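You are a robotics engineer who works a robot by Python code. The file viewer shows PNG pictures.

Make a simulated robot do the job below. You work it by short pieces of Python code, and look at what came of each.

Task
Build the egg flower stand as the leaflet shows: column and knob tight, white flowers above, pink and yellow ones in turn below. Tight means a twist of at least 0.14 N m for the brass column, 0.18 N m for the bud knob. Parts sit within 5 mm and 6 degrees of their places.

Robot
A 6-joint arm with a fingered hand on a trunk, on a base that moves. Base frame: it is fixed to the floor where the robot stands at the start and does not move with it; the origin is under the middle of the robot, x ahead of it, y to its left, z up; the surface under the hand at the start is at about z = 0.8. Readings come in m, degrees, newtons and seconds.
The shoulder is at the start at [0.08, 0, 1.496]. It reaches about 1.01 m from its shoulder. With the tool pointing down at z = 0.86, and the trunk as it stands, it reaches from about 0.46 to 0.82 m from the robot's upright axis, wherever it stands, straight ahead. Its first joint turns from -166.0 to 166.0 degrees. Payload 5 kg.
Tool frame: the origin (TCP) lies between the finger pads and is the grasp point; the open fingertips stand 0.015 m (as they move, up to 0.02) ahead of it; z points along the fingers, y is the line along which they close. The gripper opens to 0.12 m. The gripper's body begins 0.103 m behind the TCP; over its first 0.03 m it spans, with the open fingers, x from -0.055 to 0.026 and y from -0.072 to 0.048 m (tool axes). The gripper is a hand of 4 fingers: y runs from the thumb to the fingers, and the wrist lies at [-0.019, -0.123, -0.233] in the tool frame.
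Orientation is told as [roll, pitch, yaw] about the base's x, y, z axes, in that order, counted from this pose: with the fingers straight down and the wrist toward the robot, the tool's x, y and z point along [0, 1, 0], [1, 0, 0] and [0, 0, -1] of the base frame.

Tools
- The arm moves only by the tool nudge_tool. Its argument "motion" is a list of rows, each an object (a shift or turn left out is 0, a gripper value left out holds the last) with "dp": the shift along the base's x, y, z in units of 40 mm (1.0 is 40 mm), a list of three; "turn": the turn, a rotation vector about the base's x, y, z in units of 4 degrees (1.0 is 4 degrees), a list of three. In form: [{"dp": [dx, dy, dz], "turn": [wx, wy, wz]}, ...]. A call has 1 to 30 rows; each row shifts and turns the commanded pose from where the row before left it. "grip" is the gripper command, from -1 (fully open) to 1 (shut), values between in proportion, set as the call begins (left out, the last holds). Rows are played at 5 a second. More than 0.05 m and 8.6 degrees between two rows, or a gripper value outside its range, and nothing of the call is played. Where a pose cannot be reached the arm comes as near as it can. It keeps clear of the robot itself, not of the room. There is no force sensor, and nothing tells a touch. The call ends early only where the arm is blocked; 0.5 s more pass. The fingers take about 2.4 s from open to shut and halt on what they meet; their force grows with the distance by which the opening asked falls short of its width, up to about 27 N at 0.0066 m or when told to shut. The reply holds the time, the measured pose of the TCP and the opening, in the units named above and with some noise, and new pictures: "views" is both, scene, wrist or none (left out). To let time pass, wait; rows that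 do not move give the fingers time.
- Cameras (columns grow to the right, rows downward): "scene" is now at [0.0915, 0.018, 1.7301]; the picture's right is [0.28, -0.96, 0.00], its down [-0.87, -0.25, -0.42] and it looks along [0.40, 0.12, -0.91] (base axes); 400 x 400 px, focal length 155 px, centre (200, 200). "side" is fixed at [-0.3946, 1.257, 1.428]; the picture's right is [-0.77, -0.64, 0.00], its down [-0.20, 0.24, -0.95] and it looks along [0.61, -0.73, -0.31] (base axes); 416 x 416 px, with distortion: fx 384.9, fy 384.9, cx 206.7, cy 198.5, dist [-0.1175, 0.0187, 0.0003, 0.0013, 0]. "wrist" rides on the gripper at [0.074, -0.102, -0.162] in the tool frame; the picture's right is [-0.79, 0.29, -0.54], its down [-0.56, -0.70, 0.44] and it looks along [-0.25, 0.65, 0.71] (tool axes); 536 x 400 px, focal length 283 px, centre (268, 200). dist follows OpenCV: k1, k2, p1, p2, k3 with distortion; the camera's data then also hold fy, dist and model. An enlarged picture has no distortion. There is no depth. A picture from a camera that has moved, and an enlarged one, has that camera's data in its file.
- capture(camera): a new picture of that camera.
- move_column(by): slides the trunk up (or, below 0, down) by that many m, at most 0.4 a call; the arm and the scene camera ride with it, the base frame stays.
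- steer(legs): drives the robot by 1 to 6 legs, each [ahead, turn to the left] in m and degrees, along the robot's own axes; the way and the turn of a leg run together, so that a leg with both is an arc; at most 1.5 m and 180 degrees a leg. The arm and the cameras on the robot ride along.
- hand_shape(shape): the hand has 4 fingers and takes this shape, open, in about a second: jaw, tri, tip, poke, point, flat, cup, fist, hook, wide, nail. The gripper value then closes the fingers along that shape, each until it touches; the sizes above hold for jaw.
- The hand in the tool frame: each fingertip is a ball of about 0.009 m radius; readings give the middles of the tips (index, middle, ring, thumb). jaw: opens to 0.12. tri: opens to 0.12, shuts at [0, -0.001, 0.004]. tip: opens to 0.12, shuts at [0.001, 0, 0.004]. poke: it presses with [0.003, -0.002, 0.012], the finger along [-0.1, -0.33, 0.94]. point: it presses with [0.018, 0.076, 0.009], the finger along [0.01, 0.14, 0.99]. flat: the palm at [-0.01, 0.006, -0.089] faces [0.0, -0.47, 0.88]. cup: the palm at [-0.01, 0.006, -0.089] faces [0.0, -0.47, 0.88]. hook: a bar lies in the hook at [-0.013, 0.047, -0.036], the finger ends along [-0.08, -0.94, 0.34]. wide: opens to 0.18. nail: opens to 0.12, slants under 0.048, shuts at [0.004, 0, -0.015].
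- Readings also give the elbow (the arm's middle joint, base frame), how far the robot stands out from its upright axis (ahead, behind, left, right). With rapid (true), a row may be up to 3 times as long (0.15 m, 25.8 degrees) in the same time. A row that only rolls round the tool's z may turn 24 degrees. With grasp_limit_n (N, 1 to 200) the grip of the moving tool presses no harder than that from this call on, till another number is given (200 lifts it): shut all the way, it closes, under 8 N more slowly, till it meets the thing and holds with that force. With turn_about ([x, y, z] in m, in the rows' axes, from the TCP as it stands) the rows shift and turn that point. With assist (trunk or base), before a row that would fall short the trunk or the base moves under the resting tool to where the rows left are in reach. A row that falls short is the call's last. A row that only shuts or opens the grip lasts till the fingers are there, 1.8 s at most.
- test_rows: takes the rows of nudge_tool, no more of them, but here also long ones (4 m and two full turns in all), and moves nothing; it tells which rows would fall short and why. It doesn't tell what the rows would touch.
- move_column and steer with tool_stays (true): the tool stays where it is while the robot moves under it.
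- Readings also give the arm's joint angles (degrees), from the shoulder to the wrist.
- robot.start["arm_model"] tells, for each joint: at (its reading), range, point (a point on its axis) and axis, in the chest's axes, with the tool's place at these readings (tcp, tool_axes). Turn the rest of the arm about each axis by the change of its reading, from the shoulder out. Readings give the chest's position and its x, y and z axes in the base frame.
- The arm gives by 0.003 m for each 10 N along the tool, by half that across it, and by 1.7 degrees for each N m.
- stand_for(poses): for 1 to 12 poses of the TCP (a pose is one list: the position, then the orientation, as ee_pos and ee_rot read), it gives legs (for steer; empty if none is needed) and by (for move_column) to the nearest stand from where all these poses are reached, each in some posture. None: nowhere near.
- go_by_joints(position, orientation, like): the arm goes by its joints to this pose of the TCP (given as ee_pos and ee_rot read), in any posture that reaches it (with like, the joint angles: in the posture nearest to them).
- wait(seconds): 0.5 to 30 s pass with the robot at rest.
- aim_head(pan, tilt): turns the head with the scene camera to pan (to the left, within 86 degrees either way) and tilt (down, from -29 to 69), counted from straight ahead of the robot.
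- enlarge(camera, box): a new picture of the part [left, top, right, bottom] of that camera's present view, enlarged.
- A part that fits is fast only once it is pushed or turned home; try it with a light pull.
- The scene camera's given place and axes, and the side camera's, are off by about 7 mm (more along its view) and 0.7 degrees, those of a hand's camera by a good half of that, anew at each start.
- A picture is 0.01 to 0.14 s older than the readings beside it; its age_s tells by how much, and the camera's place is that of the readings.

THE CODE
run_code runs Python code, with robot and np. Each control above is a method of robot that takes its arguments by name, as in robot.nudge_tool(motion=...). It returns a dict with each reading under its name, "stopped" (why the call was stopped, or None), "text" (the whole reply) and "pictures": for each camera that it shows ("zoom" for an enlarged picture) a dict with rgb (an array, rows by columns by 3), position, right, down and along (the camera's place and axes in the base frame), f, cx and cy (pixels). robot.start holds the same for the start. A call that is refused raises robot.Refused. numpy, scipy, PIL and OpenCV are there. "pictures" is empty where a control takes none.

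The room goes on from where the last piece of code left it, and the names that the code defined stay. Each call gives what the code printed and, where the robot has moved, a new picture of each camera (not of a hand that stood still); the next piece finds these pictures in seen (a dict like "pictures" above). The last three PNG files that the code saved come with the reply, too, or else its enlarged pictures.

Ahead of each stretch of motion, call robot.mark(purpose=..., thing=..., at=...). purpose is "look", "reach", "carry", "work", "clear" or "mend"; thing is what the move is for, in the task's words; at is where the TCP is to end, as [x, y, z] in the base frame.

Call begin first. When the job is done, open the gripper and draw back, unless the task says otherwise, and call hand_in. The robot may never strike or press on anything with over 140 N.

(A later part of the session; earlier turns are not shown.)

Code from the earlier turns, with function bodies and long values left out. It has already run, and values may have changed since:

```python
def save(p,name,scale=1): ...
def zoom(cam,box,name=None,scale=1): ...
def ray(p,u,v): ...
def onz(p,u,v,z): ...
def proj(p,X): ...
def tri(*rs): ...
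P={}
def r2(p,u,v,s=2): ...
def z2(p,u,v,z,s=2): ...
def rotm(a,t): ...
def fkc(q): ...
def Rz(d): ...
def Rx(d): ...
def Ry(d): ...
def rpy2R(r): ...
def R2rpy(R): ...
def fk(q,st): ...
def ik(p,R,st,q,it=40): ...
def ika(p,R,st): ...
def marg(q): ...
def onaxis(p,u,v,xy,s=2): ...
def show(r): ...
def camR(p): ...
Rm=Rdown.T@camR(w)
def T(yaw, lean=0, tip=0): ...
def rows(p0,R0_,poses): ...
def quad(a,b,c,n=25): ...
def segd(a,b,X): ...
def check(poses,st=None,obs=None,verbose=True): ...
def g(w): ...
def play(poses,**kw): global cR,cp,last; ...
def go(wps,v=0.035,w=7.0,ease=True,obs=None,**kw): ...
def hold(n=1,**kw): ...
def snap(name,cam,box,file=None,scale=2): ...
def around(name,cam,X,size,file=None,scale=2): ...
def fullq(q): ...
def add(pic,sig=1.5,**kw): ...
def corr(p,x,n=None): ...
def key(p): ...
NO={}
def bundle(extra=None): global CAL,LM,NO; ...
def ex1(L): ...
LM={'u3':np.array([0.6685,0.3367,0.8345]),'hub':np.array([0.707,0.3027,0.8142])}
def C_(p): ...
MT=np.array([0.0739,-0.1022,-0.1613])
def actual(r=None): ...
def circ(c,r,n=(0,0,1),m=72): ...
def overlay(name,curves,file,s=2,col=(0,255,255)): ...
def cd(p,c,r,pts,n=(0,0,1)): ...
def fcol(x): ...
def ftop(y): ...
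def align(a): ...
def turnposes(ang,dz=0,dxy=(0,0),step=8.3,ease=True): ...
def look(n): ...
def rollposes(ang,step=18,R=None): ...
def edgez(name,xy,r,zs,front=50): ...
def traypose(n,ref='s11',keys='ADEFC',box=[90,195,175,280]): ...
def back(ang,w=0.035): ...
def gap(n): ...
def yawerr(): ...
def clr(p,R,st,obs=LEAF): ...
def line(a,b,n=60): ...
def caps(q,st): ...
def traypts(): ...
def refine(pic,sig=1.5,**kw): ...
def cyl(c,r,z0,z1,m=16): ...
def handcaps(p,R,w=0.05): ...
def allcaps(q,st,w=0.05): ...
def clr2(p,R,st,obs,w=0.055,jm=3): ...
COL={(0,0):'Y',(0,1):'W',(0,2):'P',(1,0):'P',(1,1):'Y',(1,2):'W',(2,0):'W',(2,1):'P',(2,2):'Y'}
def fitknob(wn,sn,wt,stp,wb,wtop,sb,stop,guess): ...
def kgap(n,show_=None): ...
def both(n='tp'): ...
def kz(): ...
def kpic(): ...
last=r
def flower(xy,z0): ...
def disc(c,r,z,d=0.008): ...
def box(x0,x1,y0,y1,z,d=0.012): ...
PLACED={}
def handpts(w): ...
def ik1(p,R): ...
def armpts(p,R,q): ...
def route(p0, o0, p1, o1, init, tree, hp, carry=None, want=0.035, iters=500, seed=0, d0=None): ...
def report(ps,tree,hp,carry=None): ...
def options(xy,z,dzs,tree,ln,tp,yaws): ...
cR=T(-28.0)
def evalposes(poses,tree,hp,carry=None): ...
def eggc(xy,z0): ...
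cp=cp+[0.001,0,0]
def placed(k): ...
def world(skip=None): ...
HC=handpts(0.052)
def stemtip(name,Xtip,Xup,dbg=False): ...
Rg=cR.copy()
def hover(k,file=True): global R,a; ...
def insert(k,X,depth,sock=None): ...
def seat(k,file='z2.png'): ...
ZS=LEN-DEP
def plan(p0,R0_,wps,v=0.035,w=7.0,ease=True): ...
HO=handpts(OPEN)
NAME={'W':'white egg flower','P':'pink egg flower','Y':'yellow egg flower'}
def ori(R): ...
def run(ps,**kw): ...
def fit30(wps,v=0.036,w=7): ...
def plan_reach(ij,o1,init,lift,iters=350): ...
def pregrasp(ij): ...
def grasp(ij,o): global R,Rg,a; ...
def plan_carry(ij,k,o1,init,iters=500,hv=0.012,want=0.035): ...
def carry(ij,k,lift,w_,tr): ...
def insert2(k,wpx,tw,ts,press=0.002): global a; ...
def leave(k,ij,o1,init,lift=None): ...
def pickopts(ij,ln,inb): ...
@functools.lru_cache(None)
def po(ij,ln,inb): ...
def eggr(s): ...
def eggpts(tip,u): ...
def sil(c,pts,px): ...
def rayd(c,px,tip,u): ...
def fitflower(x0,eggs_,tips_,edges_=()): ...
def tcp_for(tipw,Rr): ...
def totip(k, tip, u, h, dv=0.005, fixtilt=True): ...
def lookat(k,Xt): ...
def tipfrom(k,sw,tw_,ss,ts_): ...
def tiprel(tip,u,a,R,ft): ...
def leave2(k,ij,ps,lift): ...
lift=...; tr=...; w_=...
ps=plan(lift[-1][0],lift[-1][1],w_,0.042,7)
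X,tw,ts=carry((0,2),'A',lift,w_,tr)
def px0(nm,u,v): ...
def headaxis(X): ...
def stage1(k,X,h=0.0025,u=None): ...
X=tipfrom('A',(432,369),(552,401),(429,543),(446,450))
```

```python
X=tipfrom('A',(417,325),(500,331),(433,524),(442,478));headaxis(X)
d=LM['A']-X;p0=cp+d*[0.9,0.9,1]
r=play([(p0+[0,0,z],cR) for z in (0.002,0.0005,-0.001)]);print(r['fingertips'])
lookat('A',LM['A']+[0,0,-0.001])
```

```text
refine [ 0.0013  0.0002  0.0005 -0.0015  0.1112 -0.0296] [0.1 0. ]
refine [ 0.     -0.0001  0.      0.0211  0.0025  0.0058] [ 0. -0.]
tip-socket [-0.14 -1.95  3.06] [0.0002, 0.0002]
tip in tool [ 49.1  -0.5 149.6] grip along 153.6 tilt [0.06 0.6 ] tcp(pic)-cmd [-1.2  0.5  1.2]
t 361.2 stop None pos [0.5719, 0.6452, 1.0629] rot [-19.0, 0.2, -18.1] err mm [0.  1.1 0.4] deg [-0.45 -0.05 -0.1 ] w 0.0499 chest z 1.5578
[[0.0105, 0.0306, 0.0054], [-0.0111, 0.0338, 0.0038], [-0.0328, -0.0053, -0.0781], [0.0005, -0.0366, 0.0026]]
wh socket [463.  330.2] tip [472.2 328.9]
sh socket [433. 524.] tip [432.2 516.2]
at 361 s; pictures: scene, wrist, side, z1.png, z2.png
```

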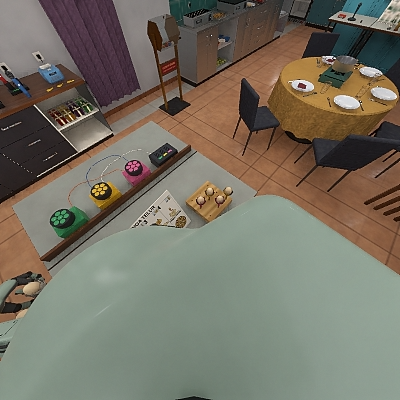

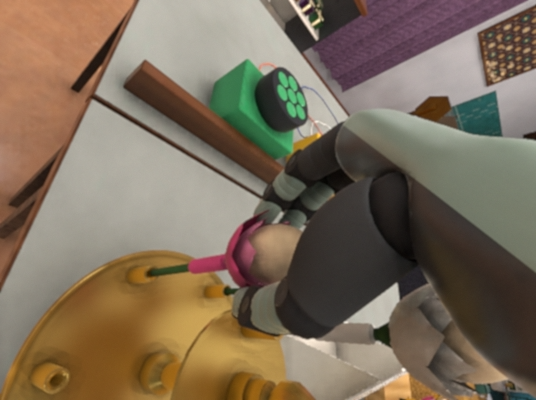

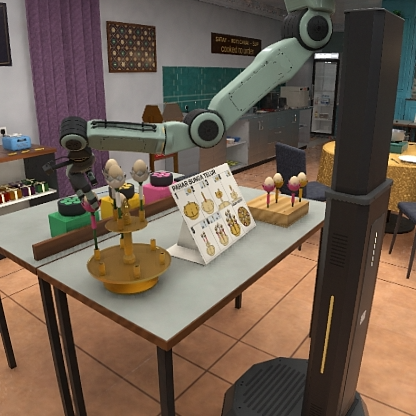

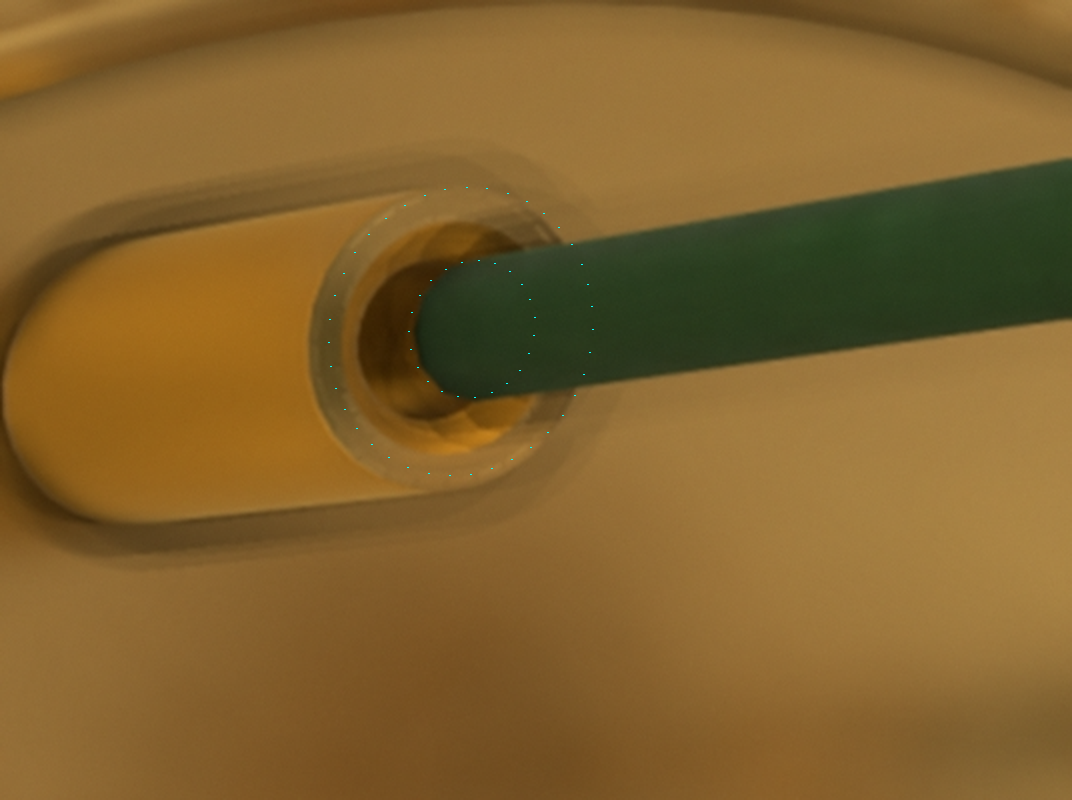

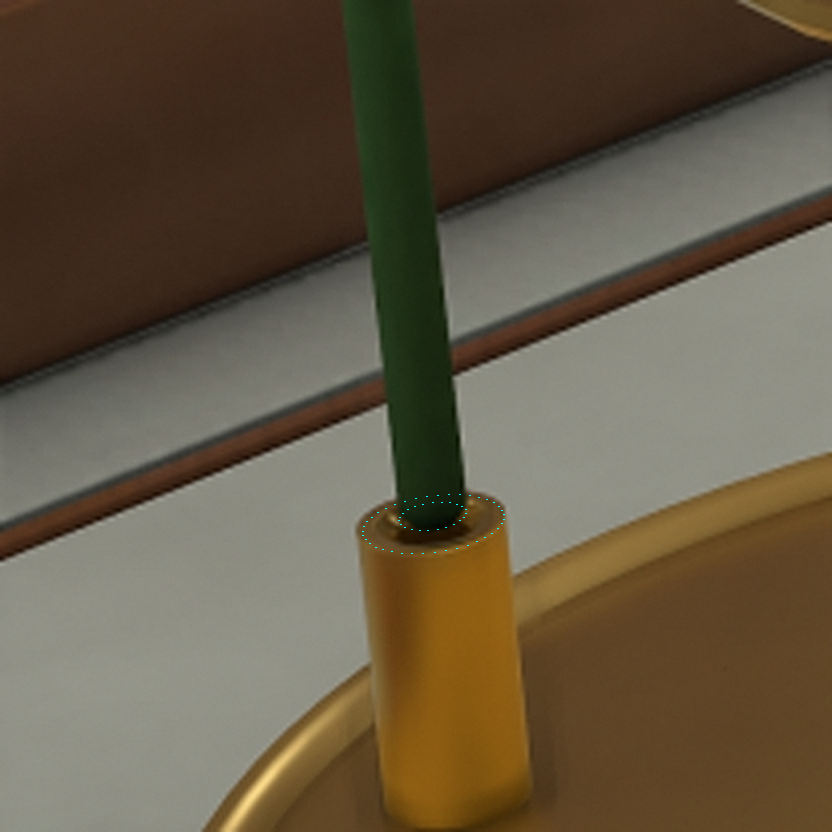

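```python
X=tipfrom('A',(447,338),(481,329),(433,524),(431,509))
d=LM['A']-X;p0=cp+d*[0.6,0.6,1]
r=play([(p0+[0,0,z],cR) for z in (-0.002,-0.004,-0.0065,-0.010)]);print(r['fingertips'])
lookat('A',LM['A']+[0,0,-0.002])
```

```text
refine [ 0.0005 -0.0002  0.0003  0.0224  0.046  -0.0029] [ 0. -0.]
refine [ 0.     -0.0001  0.      0.0211  0.0025  0.0058] [ 0. -0.]
tip-socket [ 0.72 -0.67 -0.71] [0.0003, 0.0003]
t 362.4 stop None pos [0.5703, 0.6457, 1.0527] rot [-19.0, 0.2, -18.1] err mm [-1.1  1.2 -0.5] deg [-0.45 -0.05 -0.1 ] w 0.0499 chest z 1.5578
[[0.0105, 0.0306, 0.0054], [-0.0111, 0.0338, 0.0038], [-0.0328, -0.0053, -0.0781], [0.0005, -0.0366, 0.0026]]
wh socket [466.5 327. ] tip [466.5 327. ]
sh socket [433. 524.] tip [433. 524.]
at 362 s; pictures: scene, wrist, side, z1.png, z2.png
```

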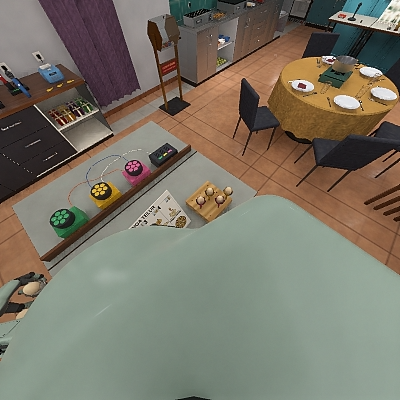

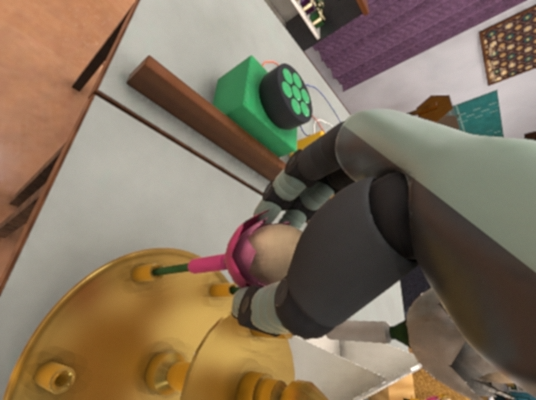

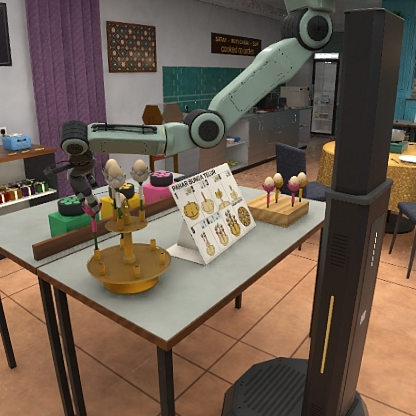

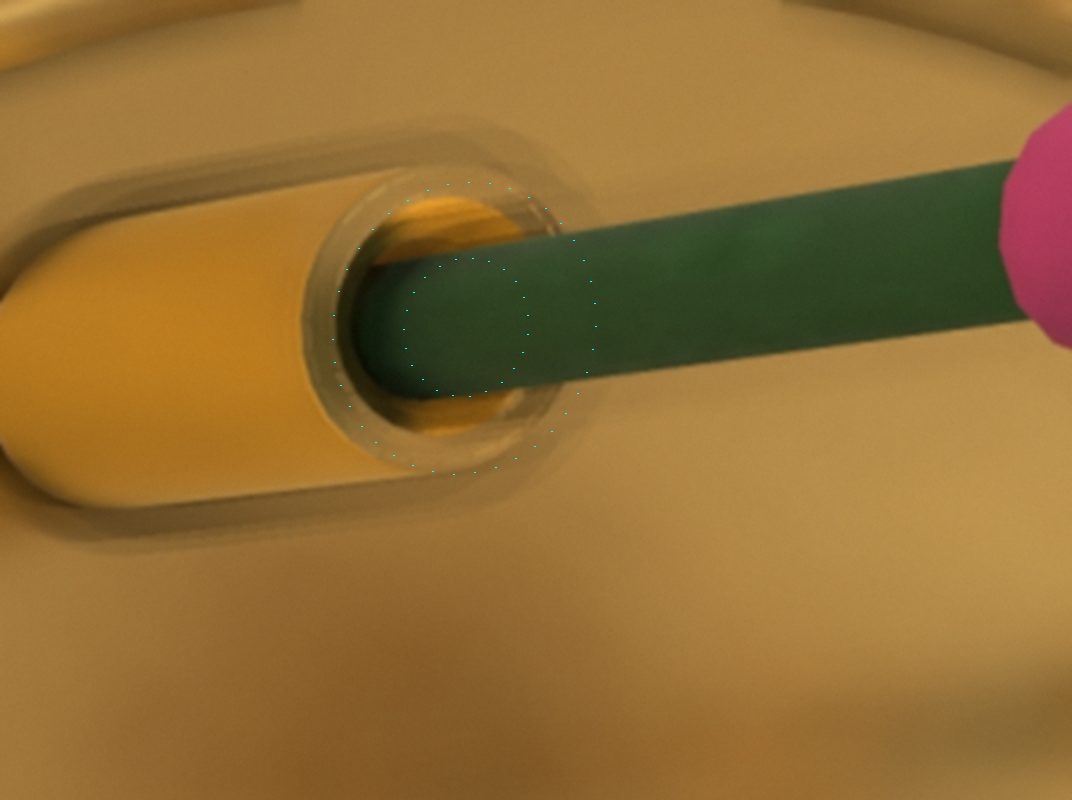

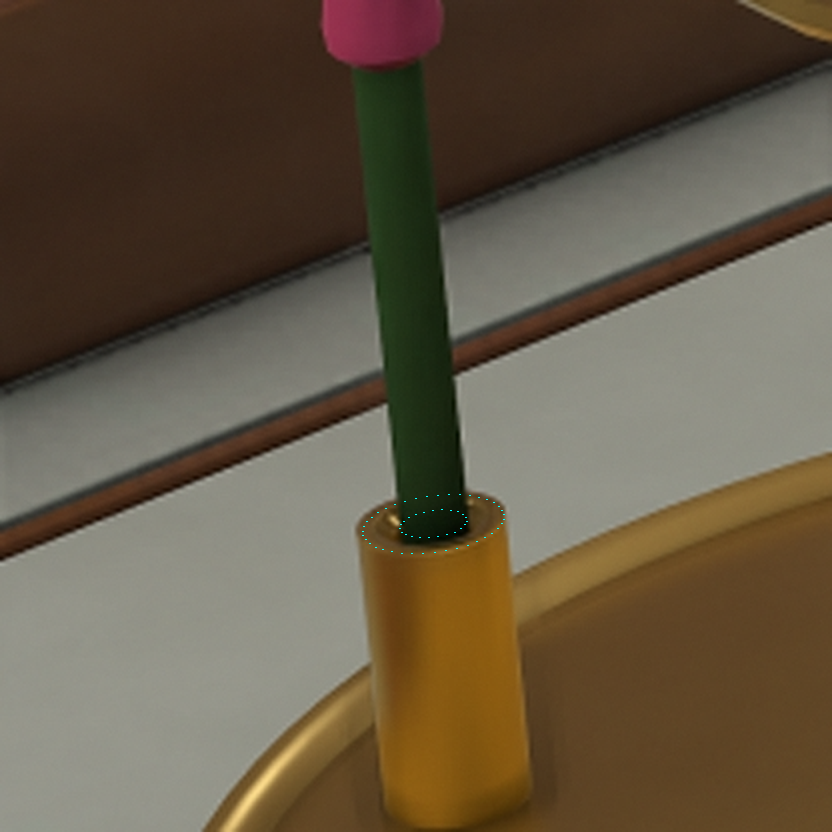

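```python
r=play([(p0+[0,0,z],cR) for z in (-0.016,-0.024,-0.031,-0.035,-0.037)]);h=seat('A');PLACED['A']='P'
def retreat(k,opts=[(0.05,0.03),(0.05,0.06),(0.03,0.06),(0.0,0.07)]):
    tr=world();out=np.r_[LM[k][:2]-[0.4788,0.5852],0];out/=np.linalg.norm(out)
    for dxy,dz in opts:
        ps=[(cp+s*(dxy*out+[0,0,dz]),cR) for s in np.linspace(0,1,7)];print(dxy,dz);report(ps,tr,HO)
    return out
out=retreat('A')
```

```text
t 363.6 stop None pos [0.5706, 0.6453, 1.0287] rot [-19.1, 0.2, -18.1] err mm [-0.8  0.8  2.5] deg [-0.54 -0.02 -0.1 ] w 0.0502 chest z 1.5579
tcp-cmd [-1.  -0.   2.1] tcp above socket 0.121 [[0.0118, 0.0298, 0.0038], [-0.0111, 0.0338, 0.0038], [-0.0328, -0.0053, -0.0781], [0.0005, -0.0366, 0.0026]]
sleeve above socket 0.03179999999999995 -> depth 0.0387
0.05 0.03
rows 7 min clear -0.007 t1 at 2 joint margin 3.5 at 6 
  [ 1 -3 -6 -5 -1  3  9]
0.05 0.06
rows 7 min clear -0.004 t1 at 1 joint margin 13.5 at 6 
  [ 1 -4 -1  3  9 18 27]
0.03 0.06
rows 7 min clear -0.003 t1 at 1 joint margin 16.4 at 6 
  [ 1 -3  0  5  9 15 23]
0.0 0.07
rows 7 min clear 0.0 t1 at 1 joint margin 10.3 at 6 
  [ 1  0  6 13 20 18 13]
at 364 s; pictures: scene, wrist, side, z2.png
```

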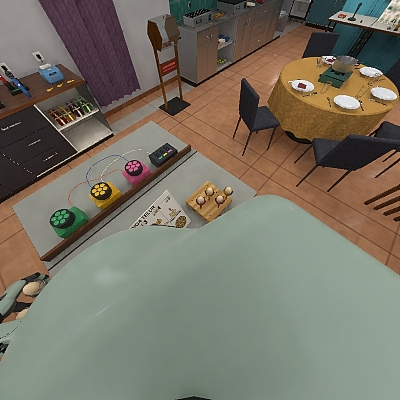

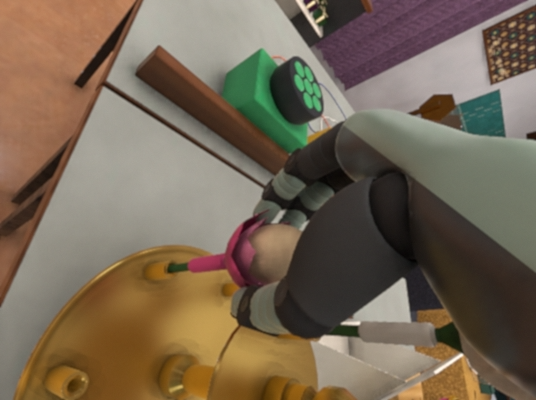

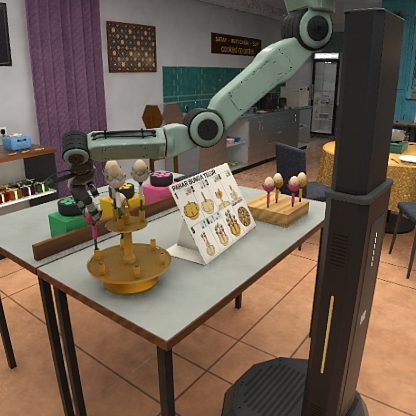

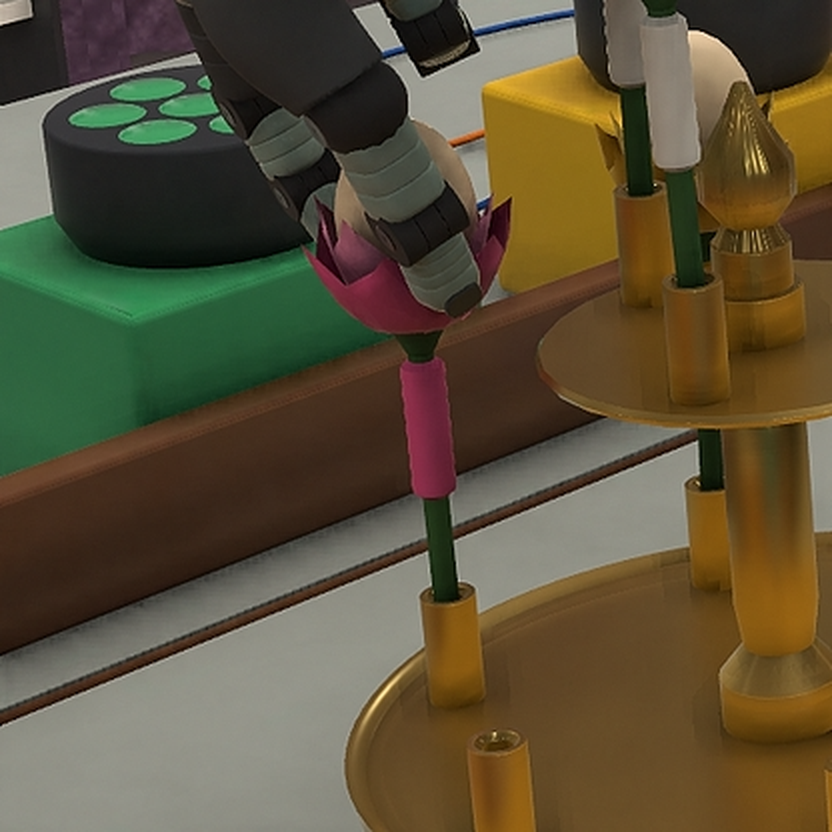

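```python
lift=[(cp-0.03*cR[:,2],cR),(cp-0.064*cR[:,2],cR)]
o1=(-5,20,0)
ps,d,m=plan_reach((2,2),o1,[[0.66,0.56,1.13,-12],[0.66,0.25,1.15,-5],[0.60,-0.08,1.15,-5],[0.45,-0.26,1.09,-5]],lift,iters=700)
print(np.array([p for p,_ in ps]).round(3)[:8])
```

```text
[[  0.6548   0.5977   1.1757 -18.2322]
 [  0.6329   0.4051   1.1841 -11.5105]
 [  0.4474  -0.0921   1.0979  -6.6231]
 [  0.3831  -0.2611   1.0581  -6.256 ]]
rows 30 min clear 0.005 t1 at 0 joint margin 4.7 at 10 
  [  5  32  40  40  43  40  49  72 100 100 100 100 100  92  84  80  73  57  46  45  52  63  86  81  67  57  42  45  35  31]
[[0.574 0.651 1.046]
 [0.578 0.664 1.086]
 [0.598 0.655 1.122]
 [0.625 0.637 1.149]
 [0.65  0.612 1.171]
 [0.654 0.571 1.178]
 [0.65  0.529 1.181]
 [0.645 0.487 1.183]]
at 364 s; pictures: none, as the robot has not moved
```

```python
leave2('A',(2,2),ps,lift)
```

```text
t 365.1 stop None pos [0.5692, 0.6447, 1.0269] rot [-19.1, 0.2, -18.2] err mm [-2.2  0.2  0.7] deg [-0.54 -0.02 -0.2 ] w 0.071 chest z 1.5578
t 371.8 stop None pos [0.3494, -0.3267, 1.0312] rot [-20.3, -0.3, -5.0] err mm [-2.   1.7  1.2] deg [-0.33 -0.27 -0.  ] w 0.0713 chest z 1.5578
tcp-cmd [-1.3  1.6  1.2]
at 372 s; pictures: scene, wrist, side, z1.png, z2.png
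```

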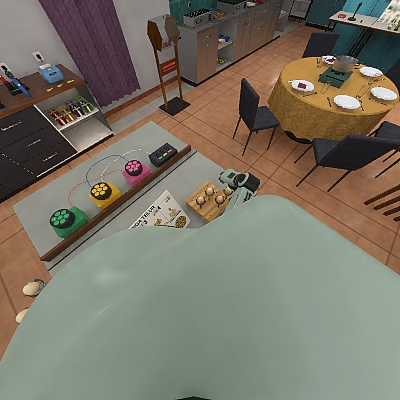

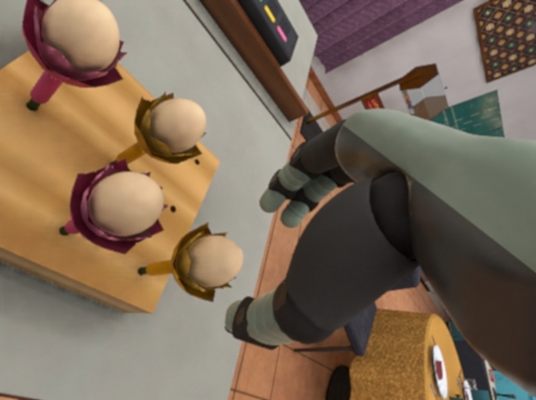

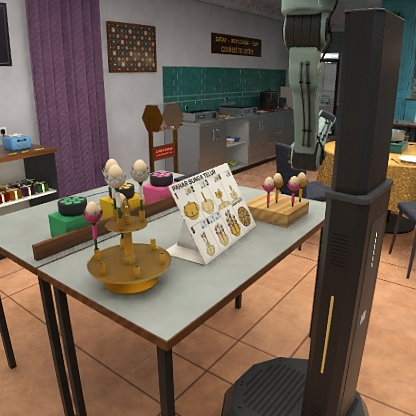

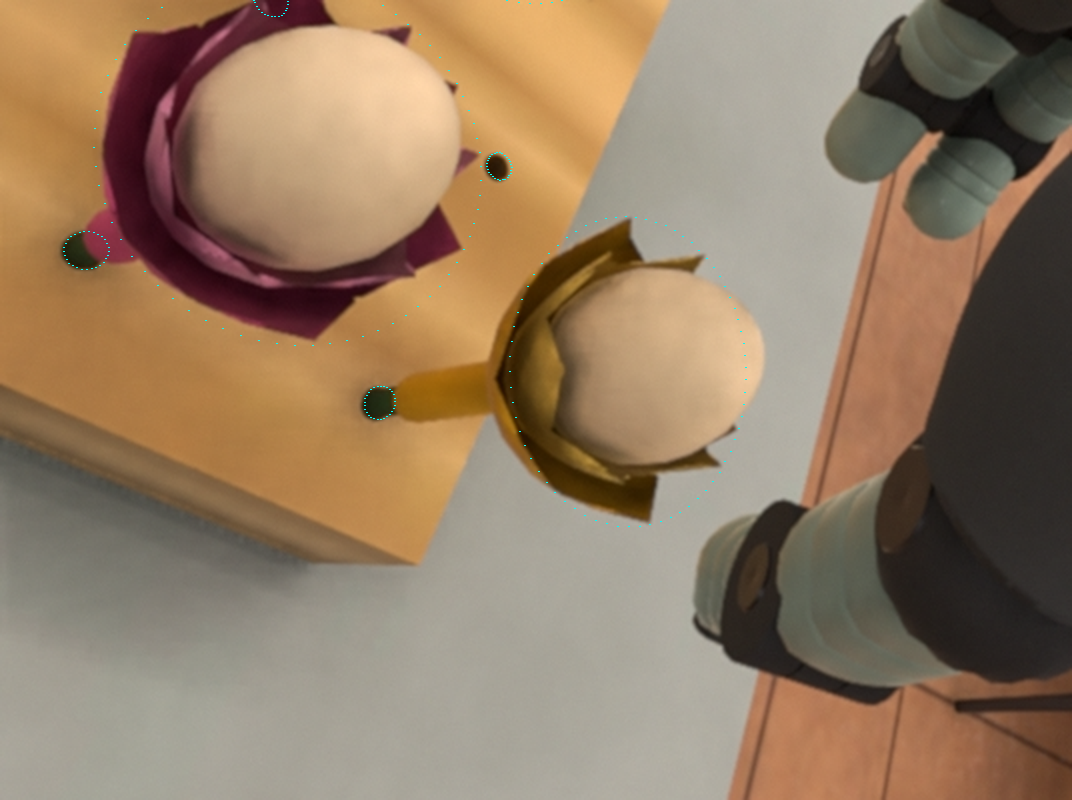

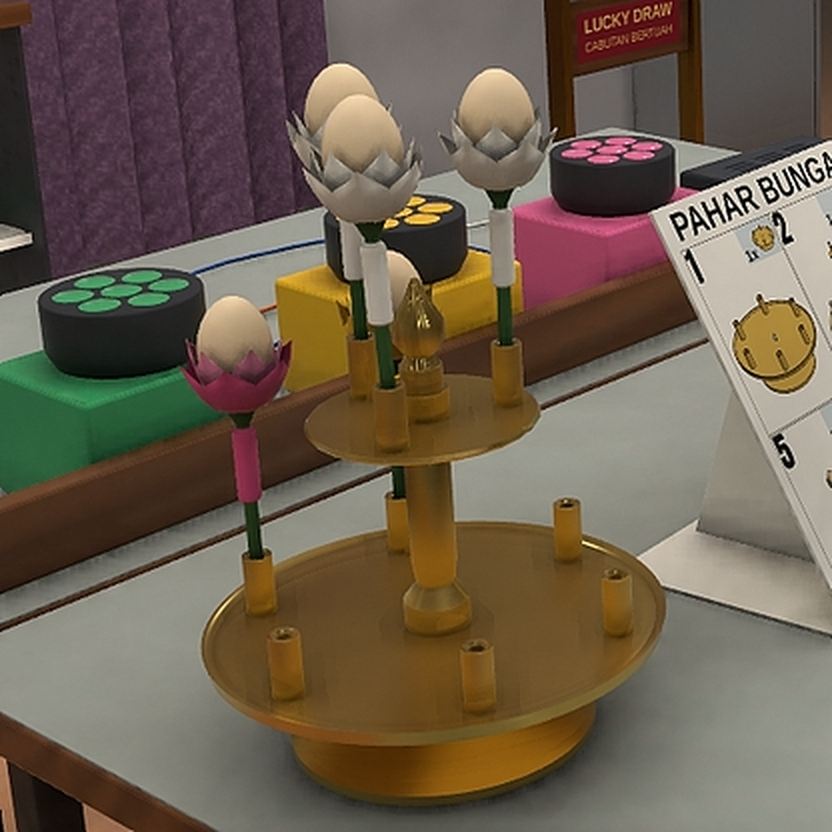

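```python
grasp((2,2),o1)
cand=[]
for init in ([[0.40,-0.25,1.17,-3],[0.50,0.0,1.27,5],[0.44,0.40,1.27,30],[0.35,0.62,1.15,40],[0.40,0.71,1.10,28]],
             [[0.42,-0.27,1.17,-3],[0.60,-0.05,1.22,0],[0.66,0.45,1.25,5],[0.60,0.70,1.25,12],[0.51,0.73,1.15,18]]):
    lift,w_,tr=plan_carry((2,2),'F',(22,20,0),init,iters=900,want=0.04,hv=0.009)
    ps=plan(lift[-1][0],lift[-1][1],w_,0.045,8);report(ps,tr,HC,Rg);cand.append((lift,w_,tr))
```

```text
n 5 clear (np.float64(0.263), 4, 'fing') margin 35.4 last q [ 76.  12.  89.  30. -72. -79.]
t 373.0 stop None pos [0.3488, -0.3253, 0.9681] rot [-20.2, -0.2, -5.1] err mm [-2.7  1.7  0.3] deg [-0.22 -0.18 -0.1 ] w 0.0713 chest z 1.5578
t 374.3 stop None pos [0.349, -0.3254, 0.9685] rot [-20.2, -0.3, -5.2] err mm [-2.5  1.6  0.7] deg [-0.23 -0.28 -0.2 ] w 0.053 chest z 1.5578
t 375.2 stop None pos [0.3491, -0.3256, 0.9681] rot [-20.2, -0.3, -5.2] err mm [-2.4  1.4  0.3] deg [-0.23 -0.28 -0.2 ] w 0.051 chest z 1.5578
tcp-cmd [-2.6  1.1  1. ] [[0.0108, 0.033, 0.0055], [-0.0105, 0.0352, 0.005], [-0.0325, -0.0075, -0.0747], [0.0005, -0.0367, 0.0035]]
[[  0.4508  -0.3578   1.1457  -9.2804]
 [  0.4875  -0.0553   1.1966 -37.4915]
 [  0.4091   0.2932   1.1259  -5.658 ]
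 [  0.3183   0.5745   1.1241  74.8566]
 [  0.4143   0.7164   1.0797  48.7894]]
rows 38 min clear 0.005 flower at 36 joint margin 1.3 at 15 
  [24 56 76 82 64 44 41 57 55 75 56 50 46 43 41 40 39 40 43 47 52 64 59 47 43 43 55 65 74 61 45 40 42 39 29 13  5  7]
[[ 0.442  -0.3075  1.1671 -0.3861]
 [ 0.594  -0.1044  1.2442  2.1884]
 [ 0.6508  0.2936  1.2554 14.4604]
 [ 0.5962  0.6475  1.2658 19.5671]
 [ 0.5424  0.7183  1.1978 21.1694]]
rows 34 min clear 0.007 flower at 33 joint margin 4.3 at 16 
  [ 28  49  42  43  55  74 100 100 100  74  44  44  59  73  86  98 100 100 100 100 100 100  88  63  56  46  45  40  42  45  37  32  16   7]
at 375 s; pictures: scene, wrist, side, z1.png
```

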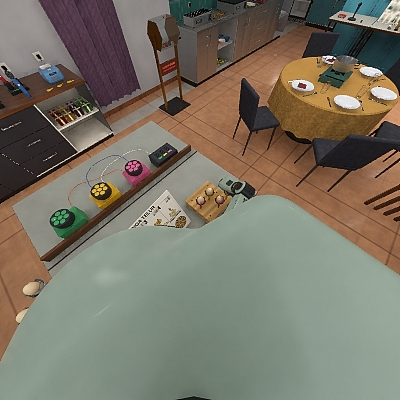

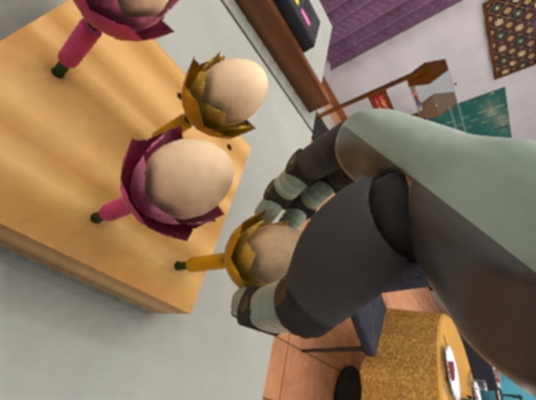

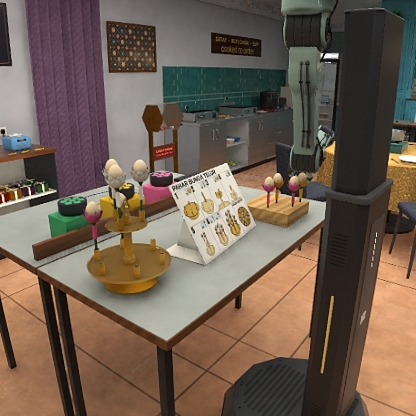

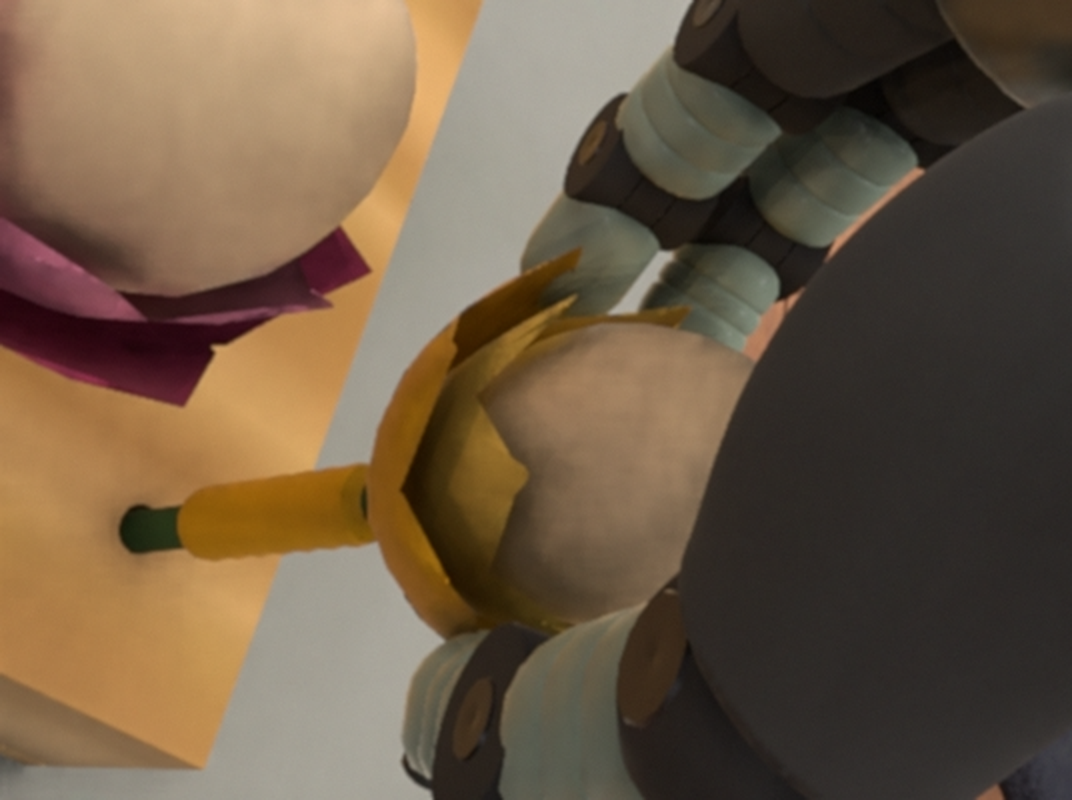

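```python
def carry2(ij,k,lift,w_,tr,v=0.042):
    robot.mark(purpose='carry',thing=NAME[COL[ij]],at=[float(LM[k][0]),float(LM[k][1]),float(LM[k][2]+ZS)])
    p0=cp.copy();l=[(p0+[0,0,z],cR) for z in (0.005,0.015,0.031,0.05,0.066)]
    ps=plan(l[-1][0],cR,w_,v,7.5);n=max(0,len(ps)-30)
    d,m=report(ps,tr,HC,Rg);assert d>0.004 and m>2
    t=robot.test_rows(motion=rows(cp,cR,(l+ps)[1::2]+ps[-1:]));assert 'every row is in reach' in t['text'],t['text']
    r=play(l+ps[:n]);assert r['gripper_width']>0.045
    r=play(ps[n:]);r=hold(1);print(r['fingertips'])
    lookhover(k)
def lookhover(k):
    a,R=actual();up=(R@Rg.T)[:,2];Xt=a+0.004*R[:,2]-0.154*up
    around('wh','wrist',LM[k]+[0,0,0.010],56);around('sh','side',LM[k]+[0,0,0.015],36)
    overlay('wh',[circ(LM[k],0.008,m=40),circ(Xt+[0,0,0.002],0.0038,m=24)],'z1.png');overlay('sh',[circ(LM[k],0.008,m=40),circ(Xt+[0,0,0.002],0.0038,m=24)],'z2.png')
    for nm in('wh','sh'):print(nm,'socket',(proj(C_(nm),LM[k])*2).round(1),'tip',(proj(C_(nm),Xt+[0,0,0.002])*2).round(1))
carry2((2,2),'F',*cand[1])
```

```text
rows 37 min clear 0.007 flower at 36 joint margin 4.3 at 18 
  [ 27  48  45  40  50  63  85 100 100 100  70  43  44  57  70  82  93 100 100 100 100 100 100 100  90  66  55  49  46  42  40  42  48  35  31  15   7]
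t 378.2 stop None pos [0.5134, -0.2474, 1.2115] rot [-20.2, -0.2, 0.6] err mm [0.3 0.5 0.5] deg [-0.2  -0.2  -0.07] w 0.0512 chest z 1.5585
t 384.7 stop None pos [0.4732, 0.6957, 1.0772] rot [-20.1, -0.2, 22.1] err mm [-0.   2.2  0.9] deg [-0.02 -0.22  0.1 ] w 0.0497 chest z 1.5571
t 384.9 stop None pos [0.4733, 0.6956, 1.0775] rot [-20.1, -0.1, 22.1] err mm [0.1 2.1 1.2] deg [-0.06 -0.13  0.1 ] w 0.0497 chest z 1.5571
[[0.0124, 0.032, 0.0045], [-0.0118, 0.0354, 0.0048], [-0.0339, -0.0049, -0.0774], [0.0005, -0.0367, 0.0035]]
wh socket [457.3 344.3] tip [538.6 313. ]
sh socket [429.3 543.5] tip [410.2 453.9]
at 385 s; pictures: scene, wrist, side, z1.png, z2.png
```

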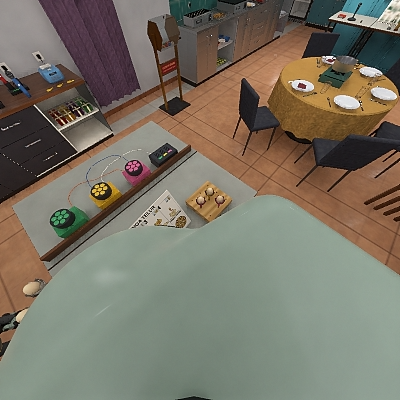

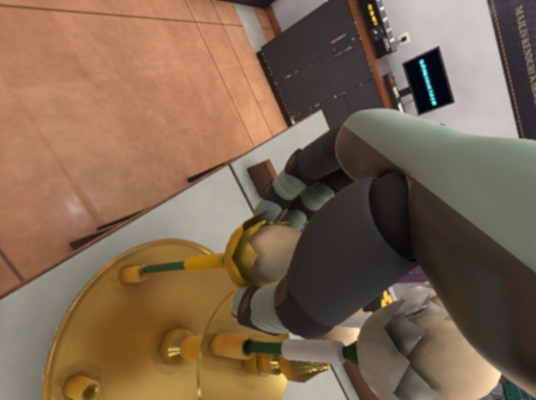

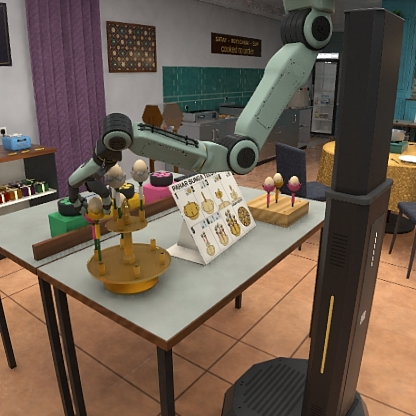

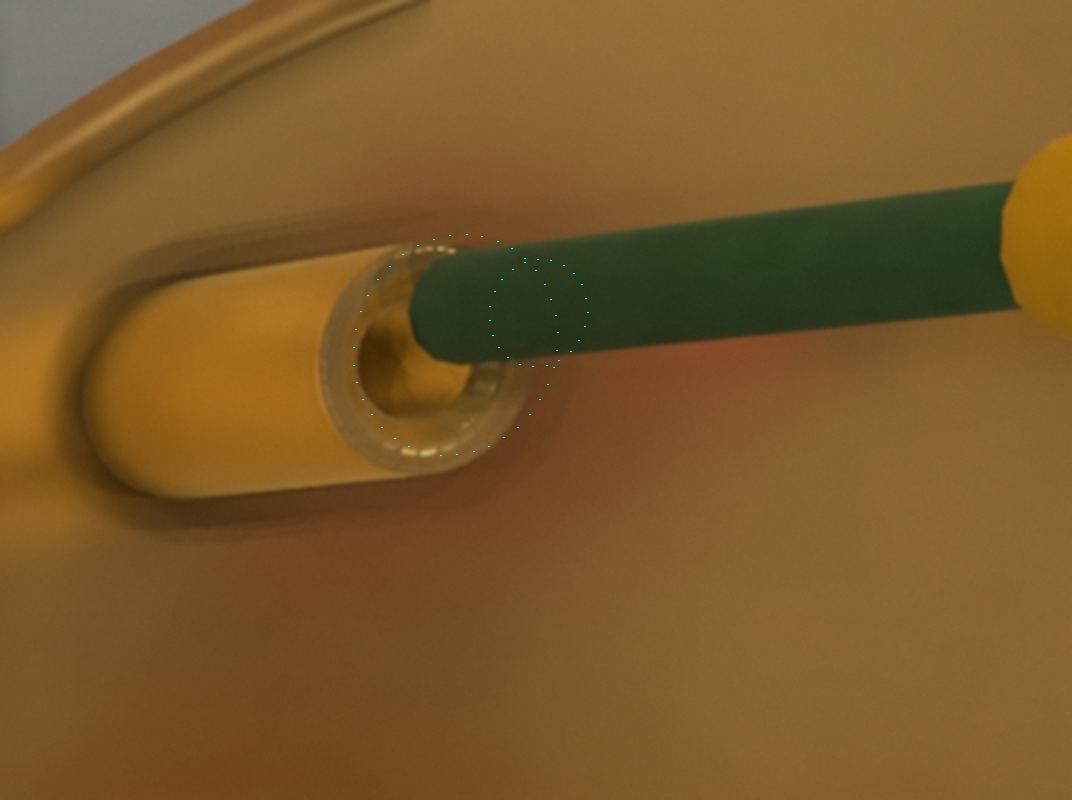

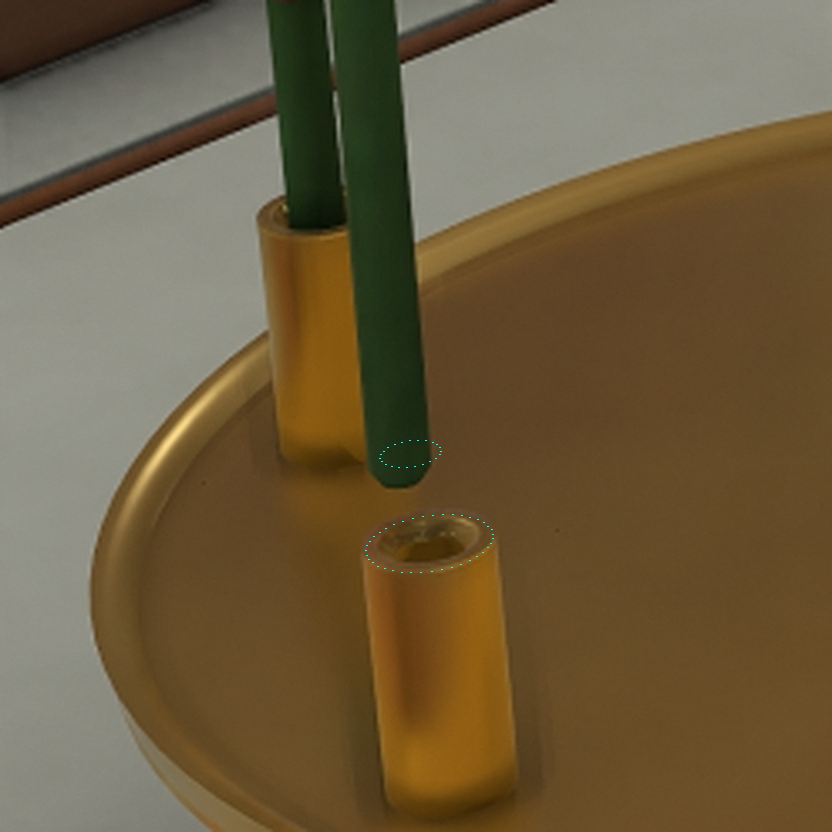

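```python
X=tipfrom('F',(425,357),(461,307),(429,544),(400,466))
u,ah,Rh=headaxis(X)
tilt=np.degrees(np.arccos(u[2]))
def part(u,f): v=np.array([0,0,1.])*(1-f)+u*f;return v/np.linalg.norm(v)
stage1('F',X,h=0.002,u=part(u,0.0 if tilt<1.3 else 1.0))
```

```text
refine [ 0.0013 -0.0005  0.0007  0.0479  0.1211 -0.0106] [ 0.1 -0. ]
refine [ 0.     -0.0001  0.      0.0236  0.0042  0.0058] [ 0. -0.]
tip-socket [-2.96  5.15 11.92] [0.0, 0.0]
tip in tool [ 57.3  -1.5 147.4] grip along 154.4 tilt [ 0.82 -1.38] tcp(pic)-cmd [-0.2  1.7  1.1]
tip in tool [ 57.3  -1.5 147.4] grip along 154.4 tilt [ 0.82 -1.38] tcp(pic)-cmd [-0.2  1.7  1.1]
t 385.9 stop None pos [0.4738, 0.6929, 1.0676] rot [-21.7, -0.4, 22.0] err mm [-0.3  0.4  0.8] deg [-0.05 -0.19 -0.  ] w 0.0497 chest z 1.5571
[[0.0124, 0.032, 0.0045], [-0.0118, 0.0354, 0.0048], [-0.0339, -0.0049, -0.0774], [0.0005, -0.0367, 0.0035]]
wh socket [464.4 329.7] tip [503.5 325. ]
sh socket [430.5 517.5] tip [427.3 484.3]
at 386 s; pictures: scene, wrist, side, z1.png, z2.png
```

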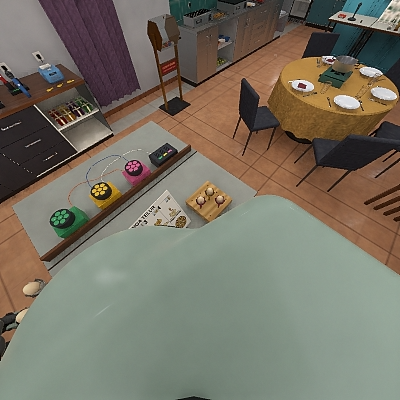

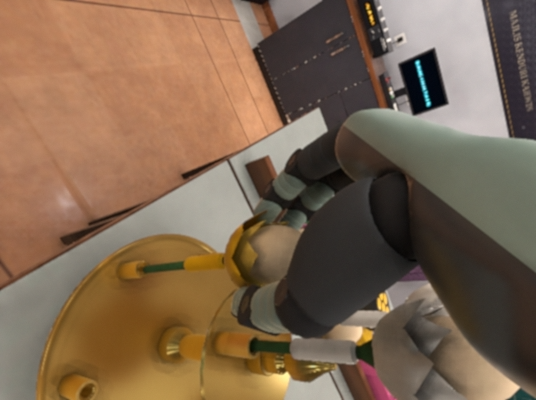

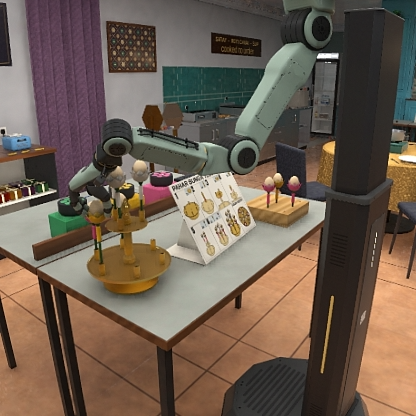

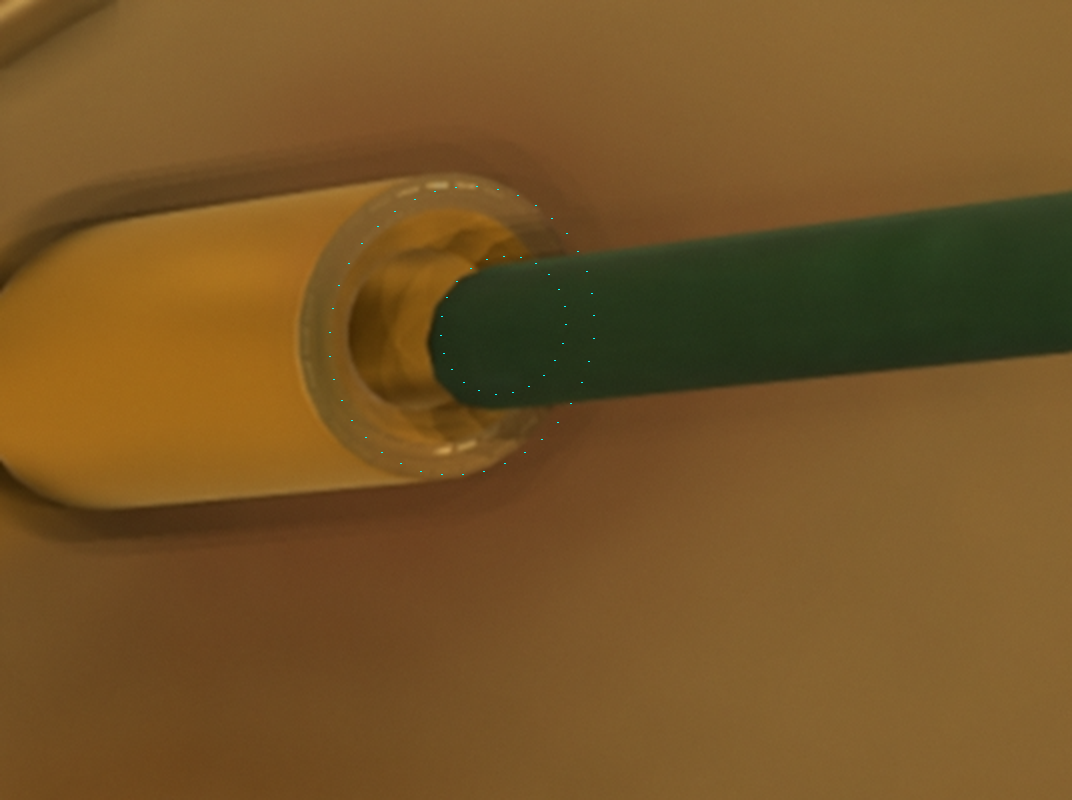

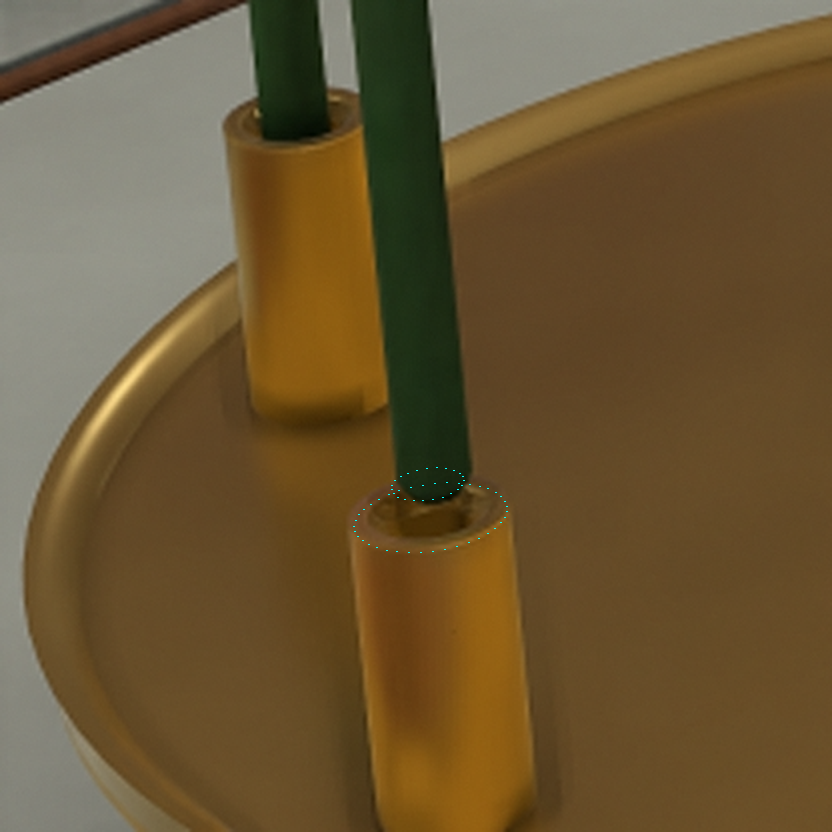

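```python
def stage2(k,X,f=0.7):
    global p0
    d=LM[k]-X;p0=cp+d*[f,f,1]
    r=play([(p0+[0,0,z],cR) for z in (0.001,-0.0005,-0.002,-0.0035,-0.0055)]);print(r['fingertips'])
    lookat(k,LM[k]+[0,0,-0.002])
X=tipfrom('F',(437,325),(495,336),(430.5,517.5),(434,478))
stage2('F',X)
```

```text
refine [ 0.0009  0.0003  0.0003 -0.0132  0.0776 -0.025 ] [0.1 0. ]
refine [ 0.     -0.0001  0.      0.0235  0.0042  0.0058] [ 0. -0.]
tip-socket [ 0.43 -1.29  1.77] [0.0001, 0.0001]
t 387.3 stop None pos [0.4727, 0.695, 1.0598] rot [-21.8, -0.4, 22.0] err mm [-1.1  1.6  0.3] deg [-0.14 -0.23 -0.  ] w 0.0497 chest z 1.5571
[[0.0124, 0.032, 0.0045], [-0.0118, 0.0354, 0.0048], [-0.0339, -0.0049, -0.0774], [0.0005, -0.0367, 0.0035]]
wh socket [464.  324.1] tip [464.  324.1]
sh socket [430.5 517.5] tip [430.5 517.5]
at 387 s; pictures: scene, wrist, side, z1.png, z2.png
```

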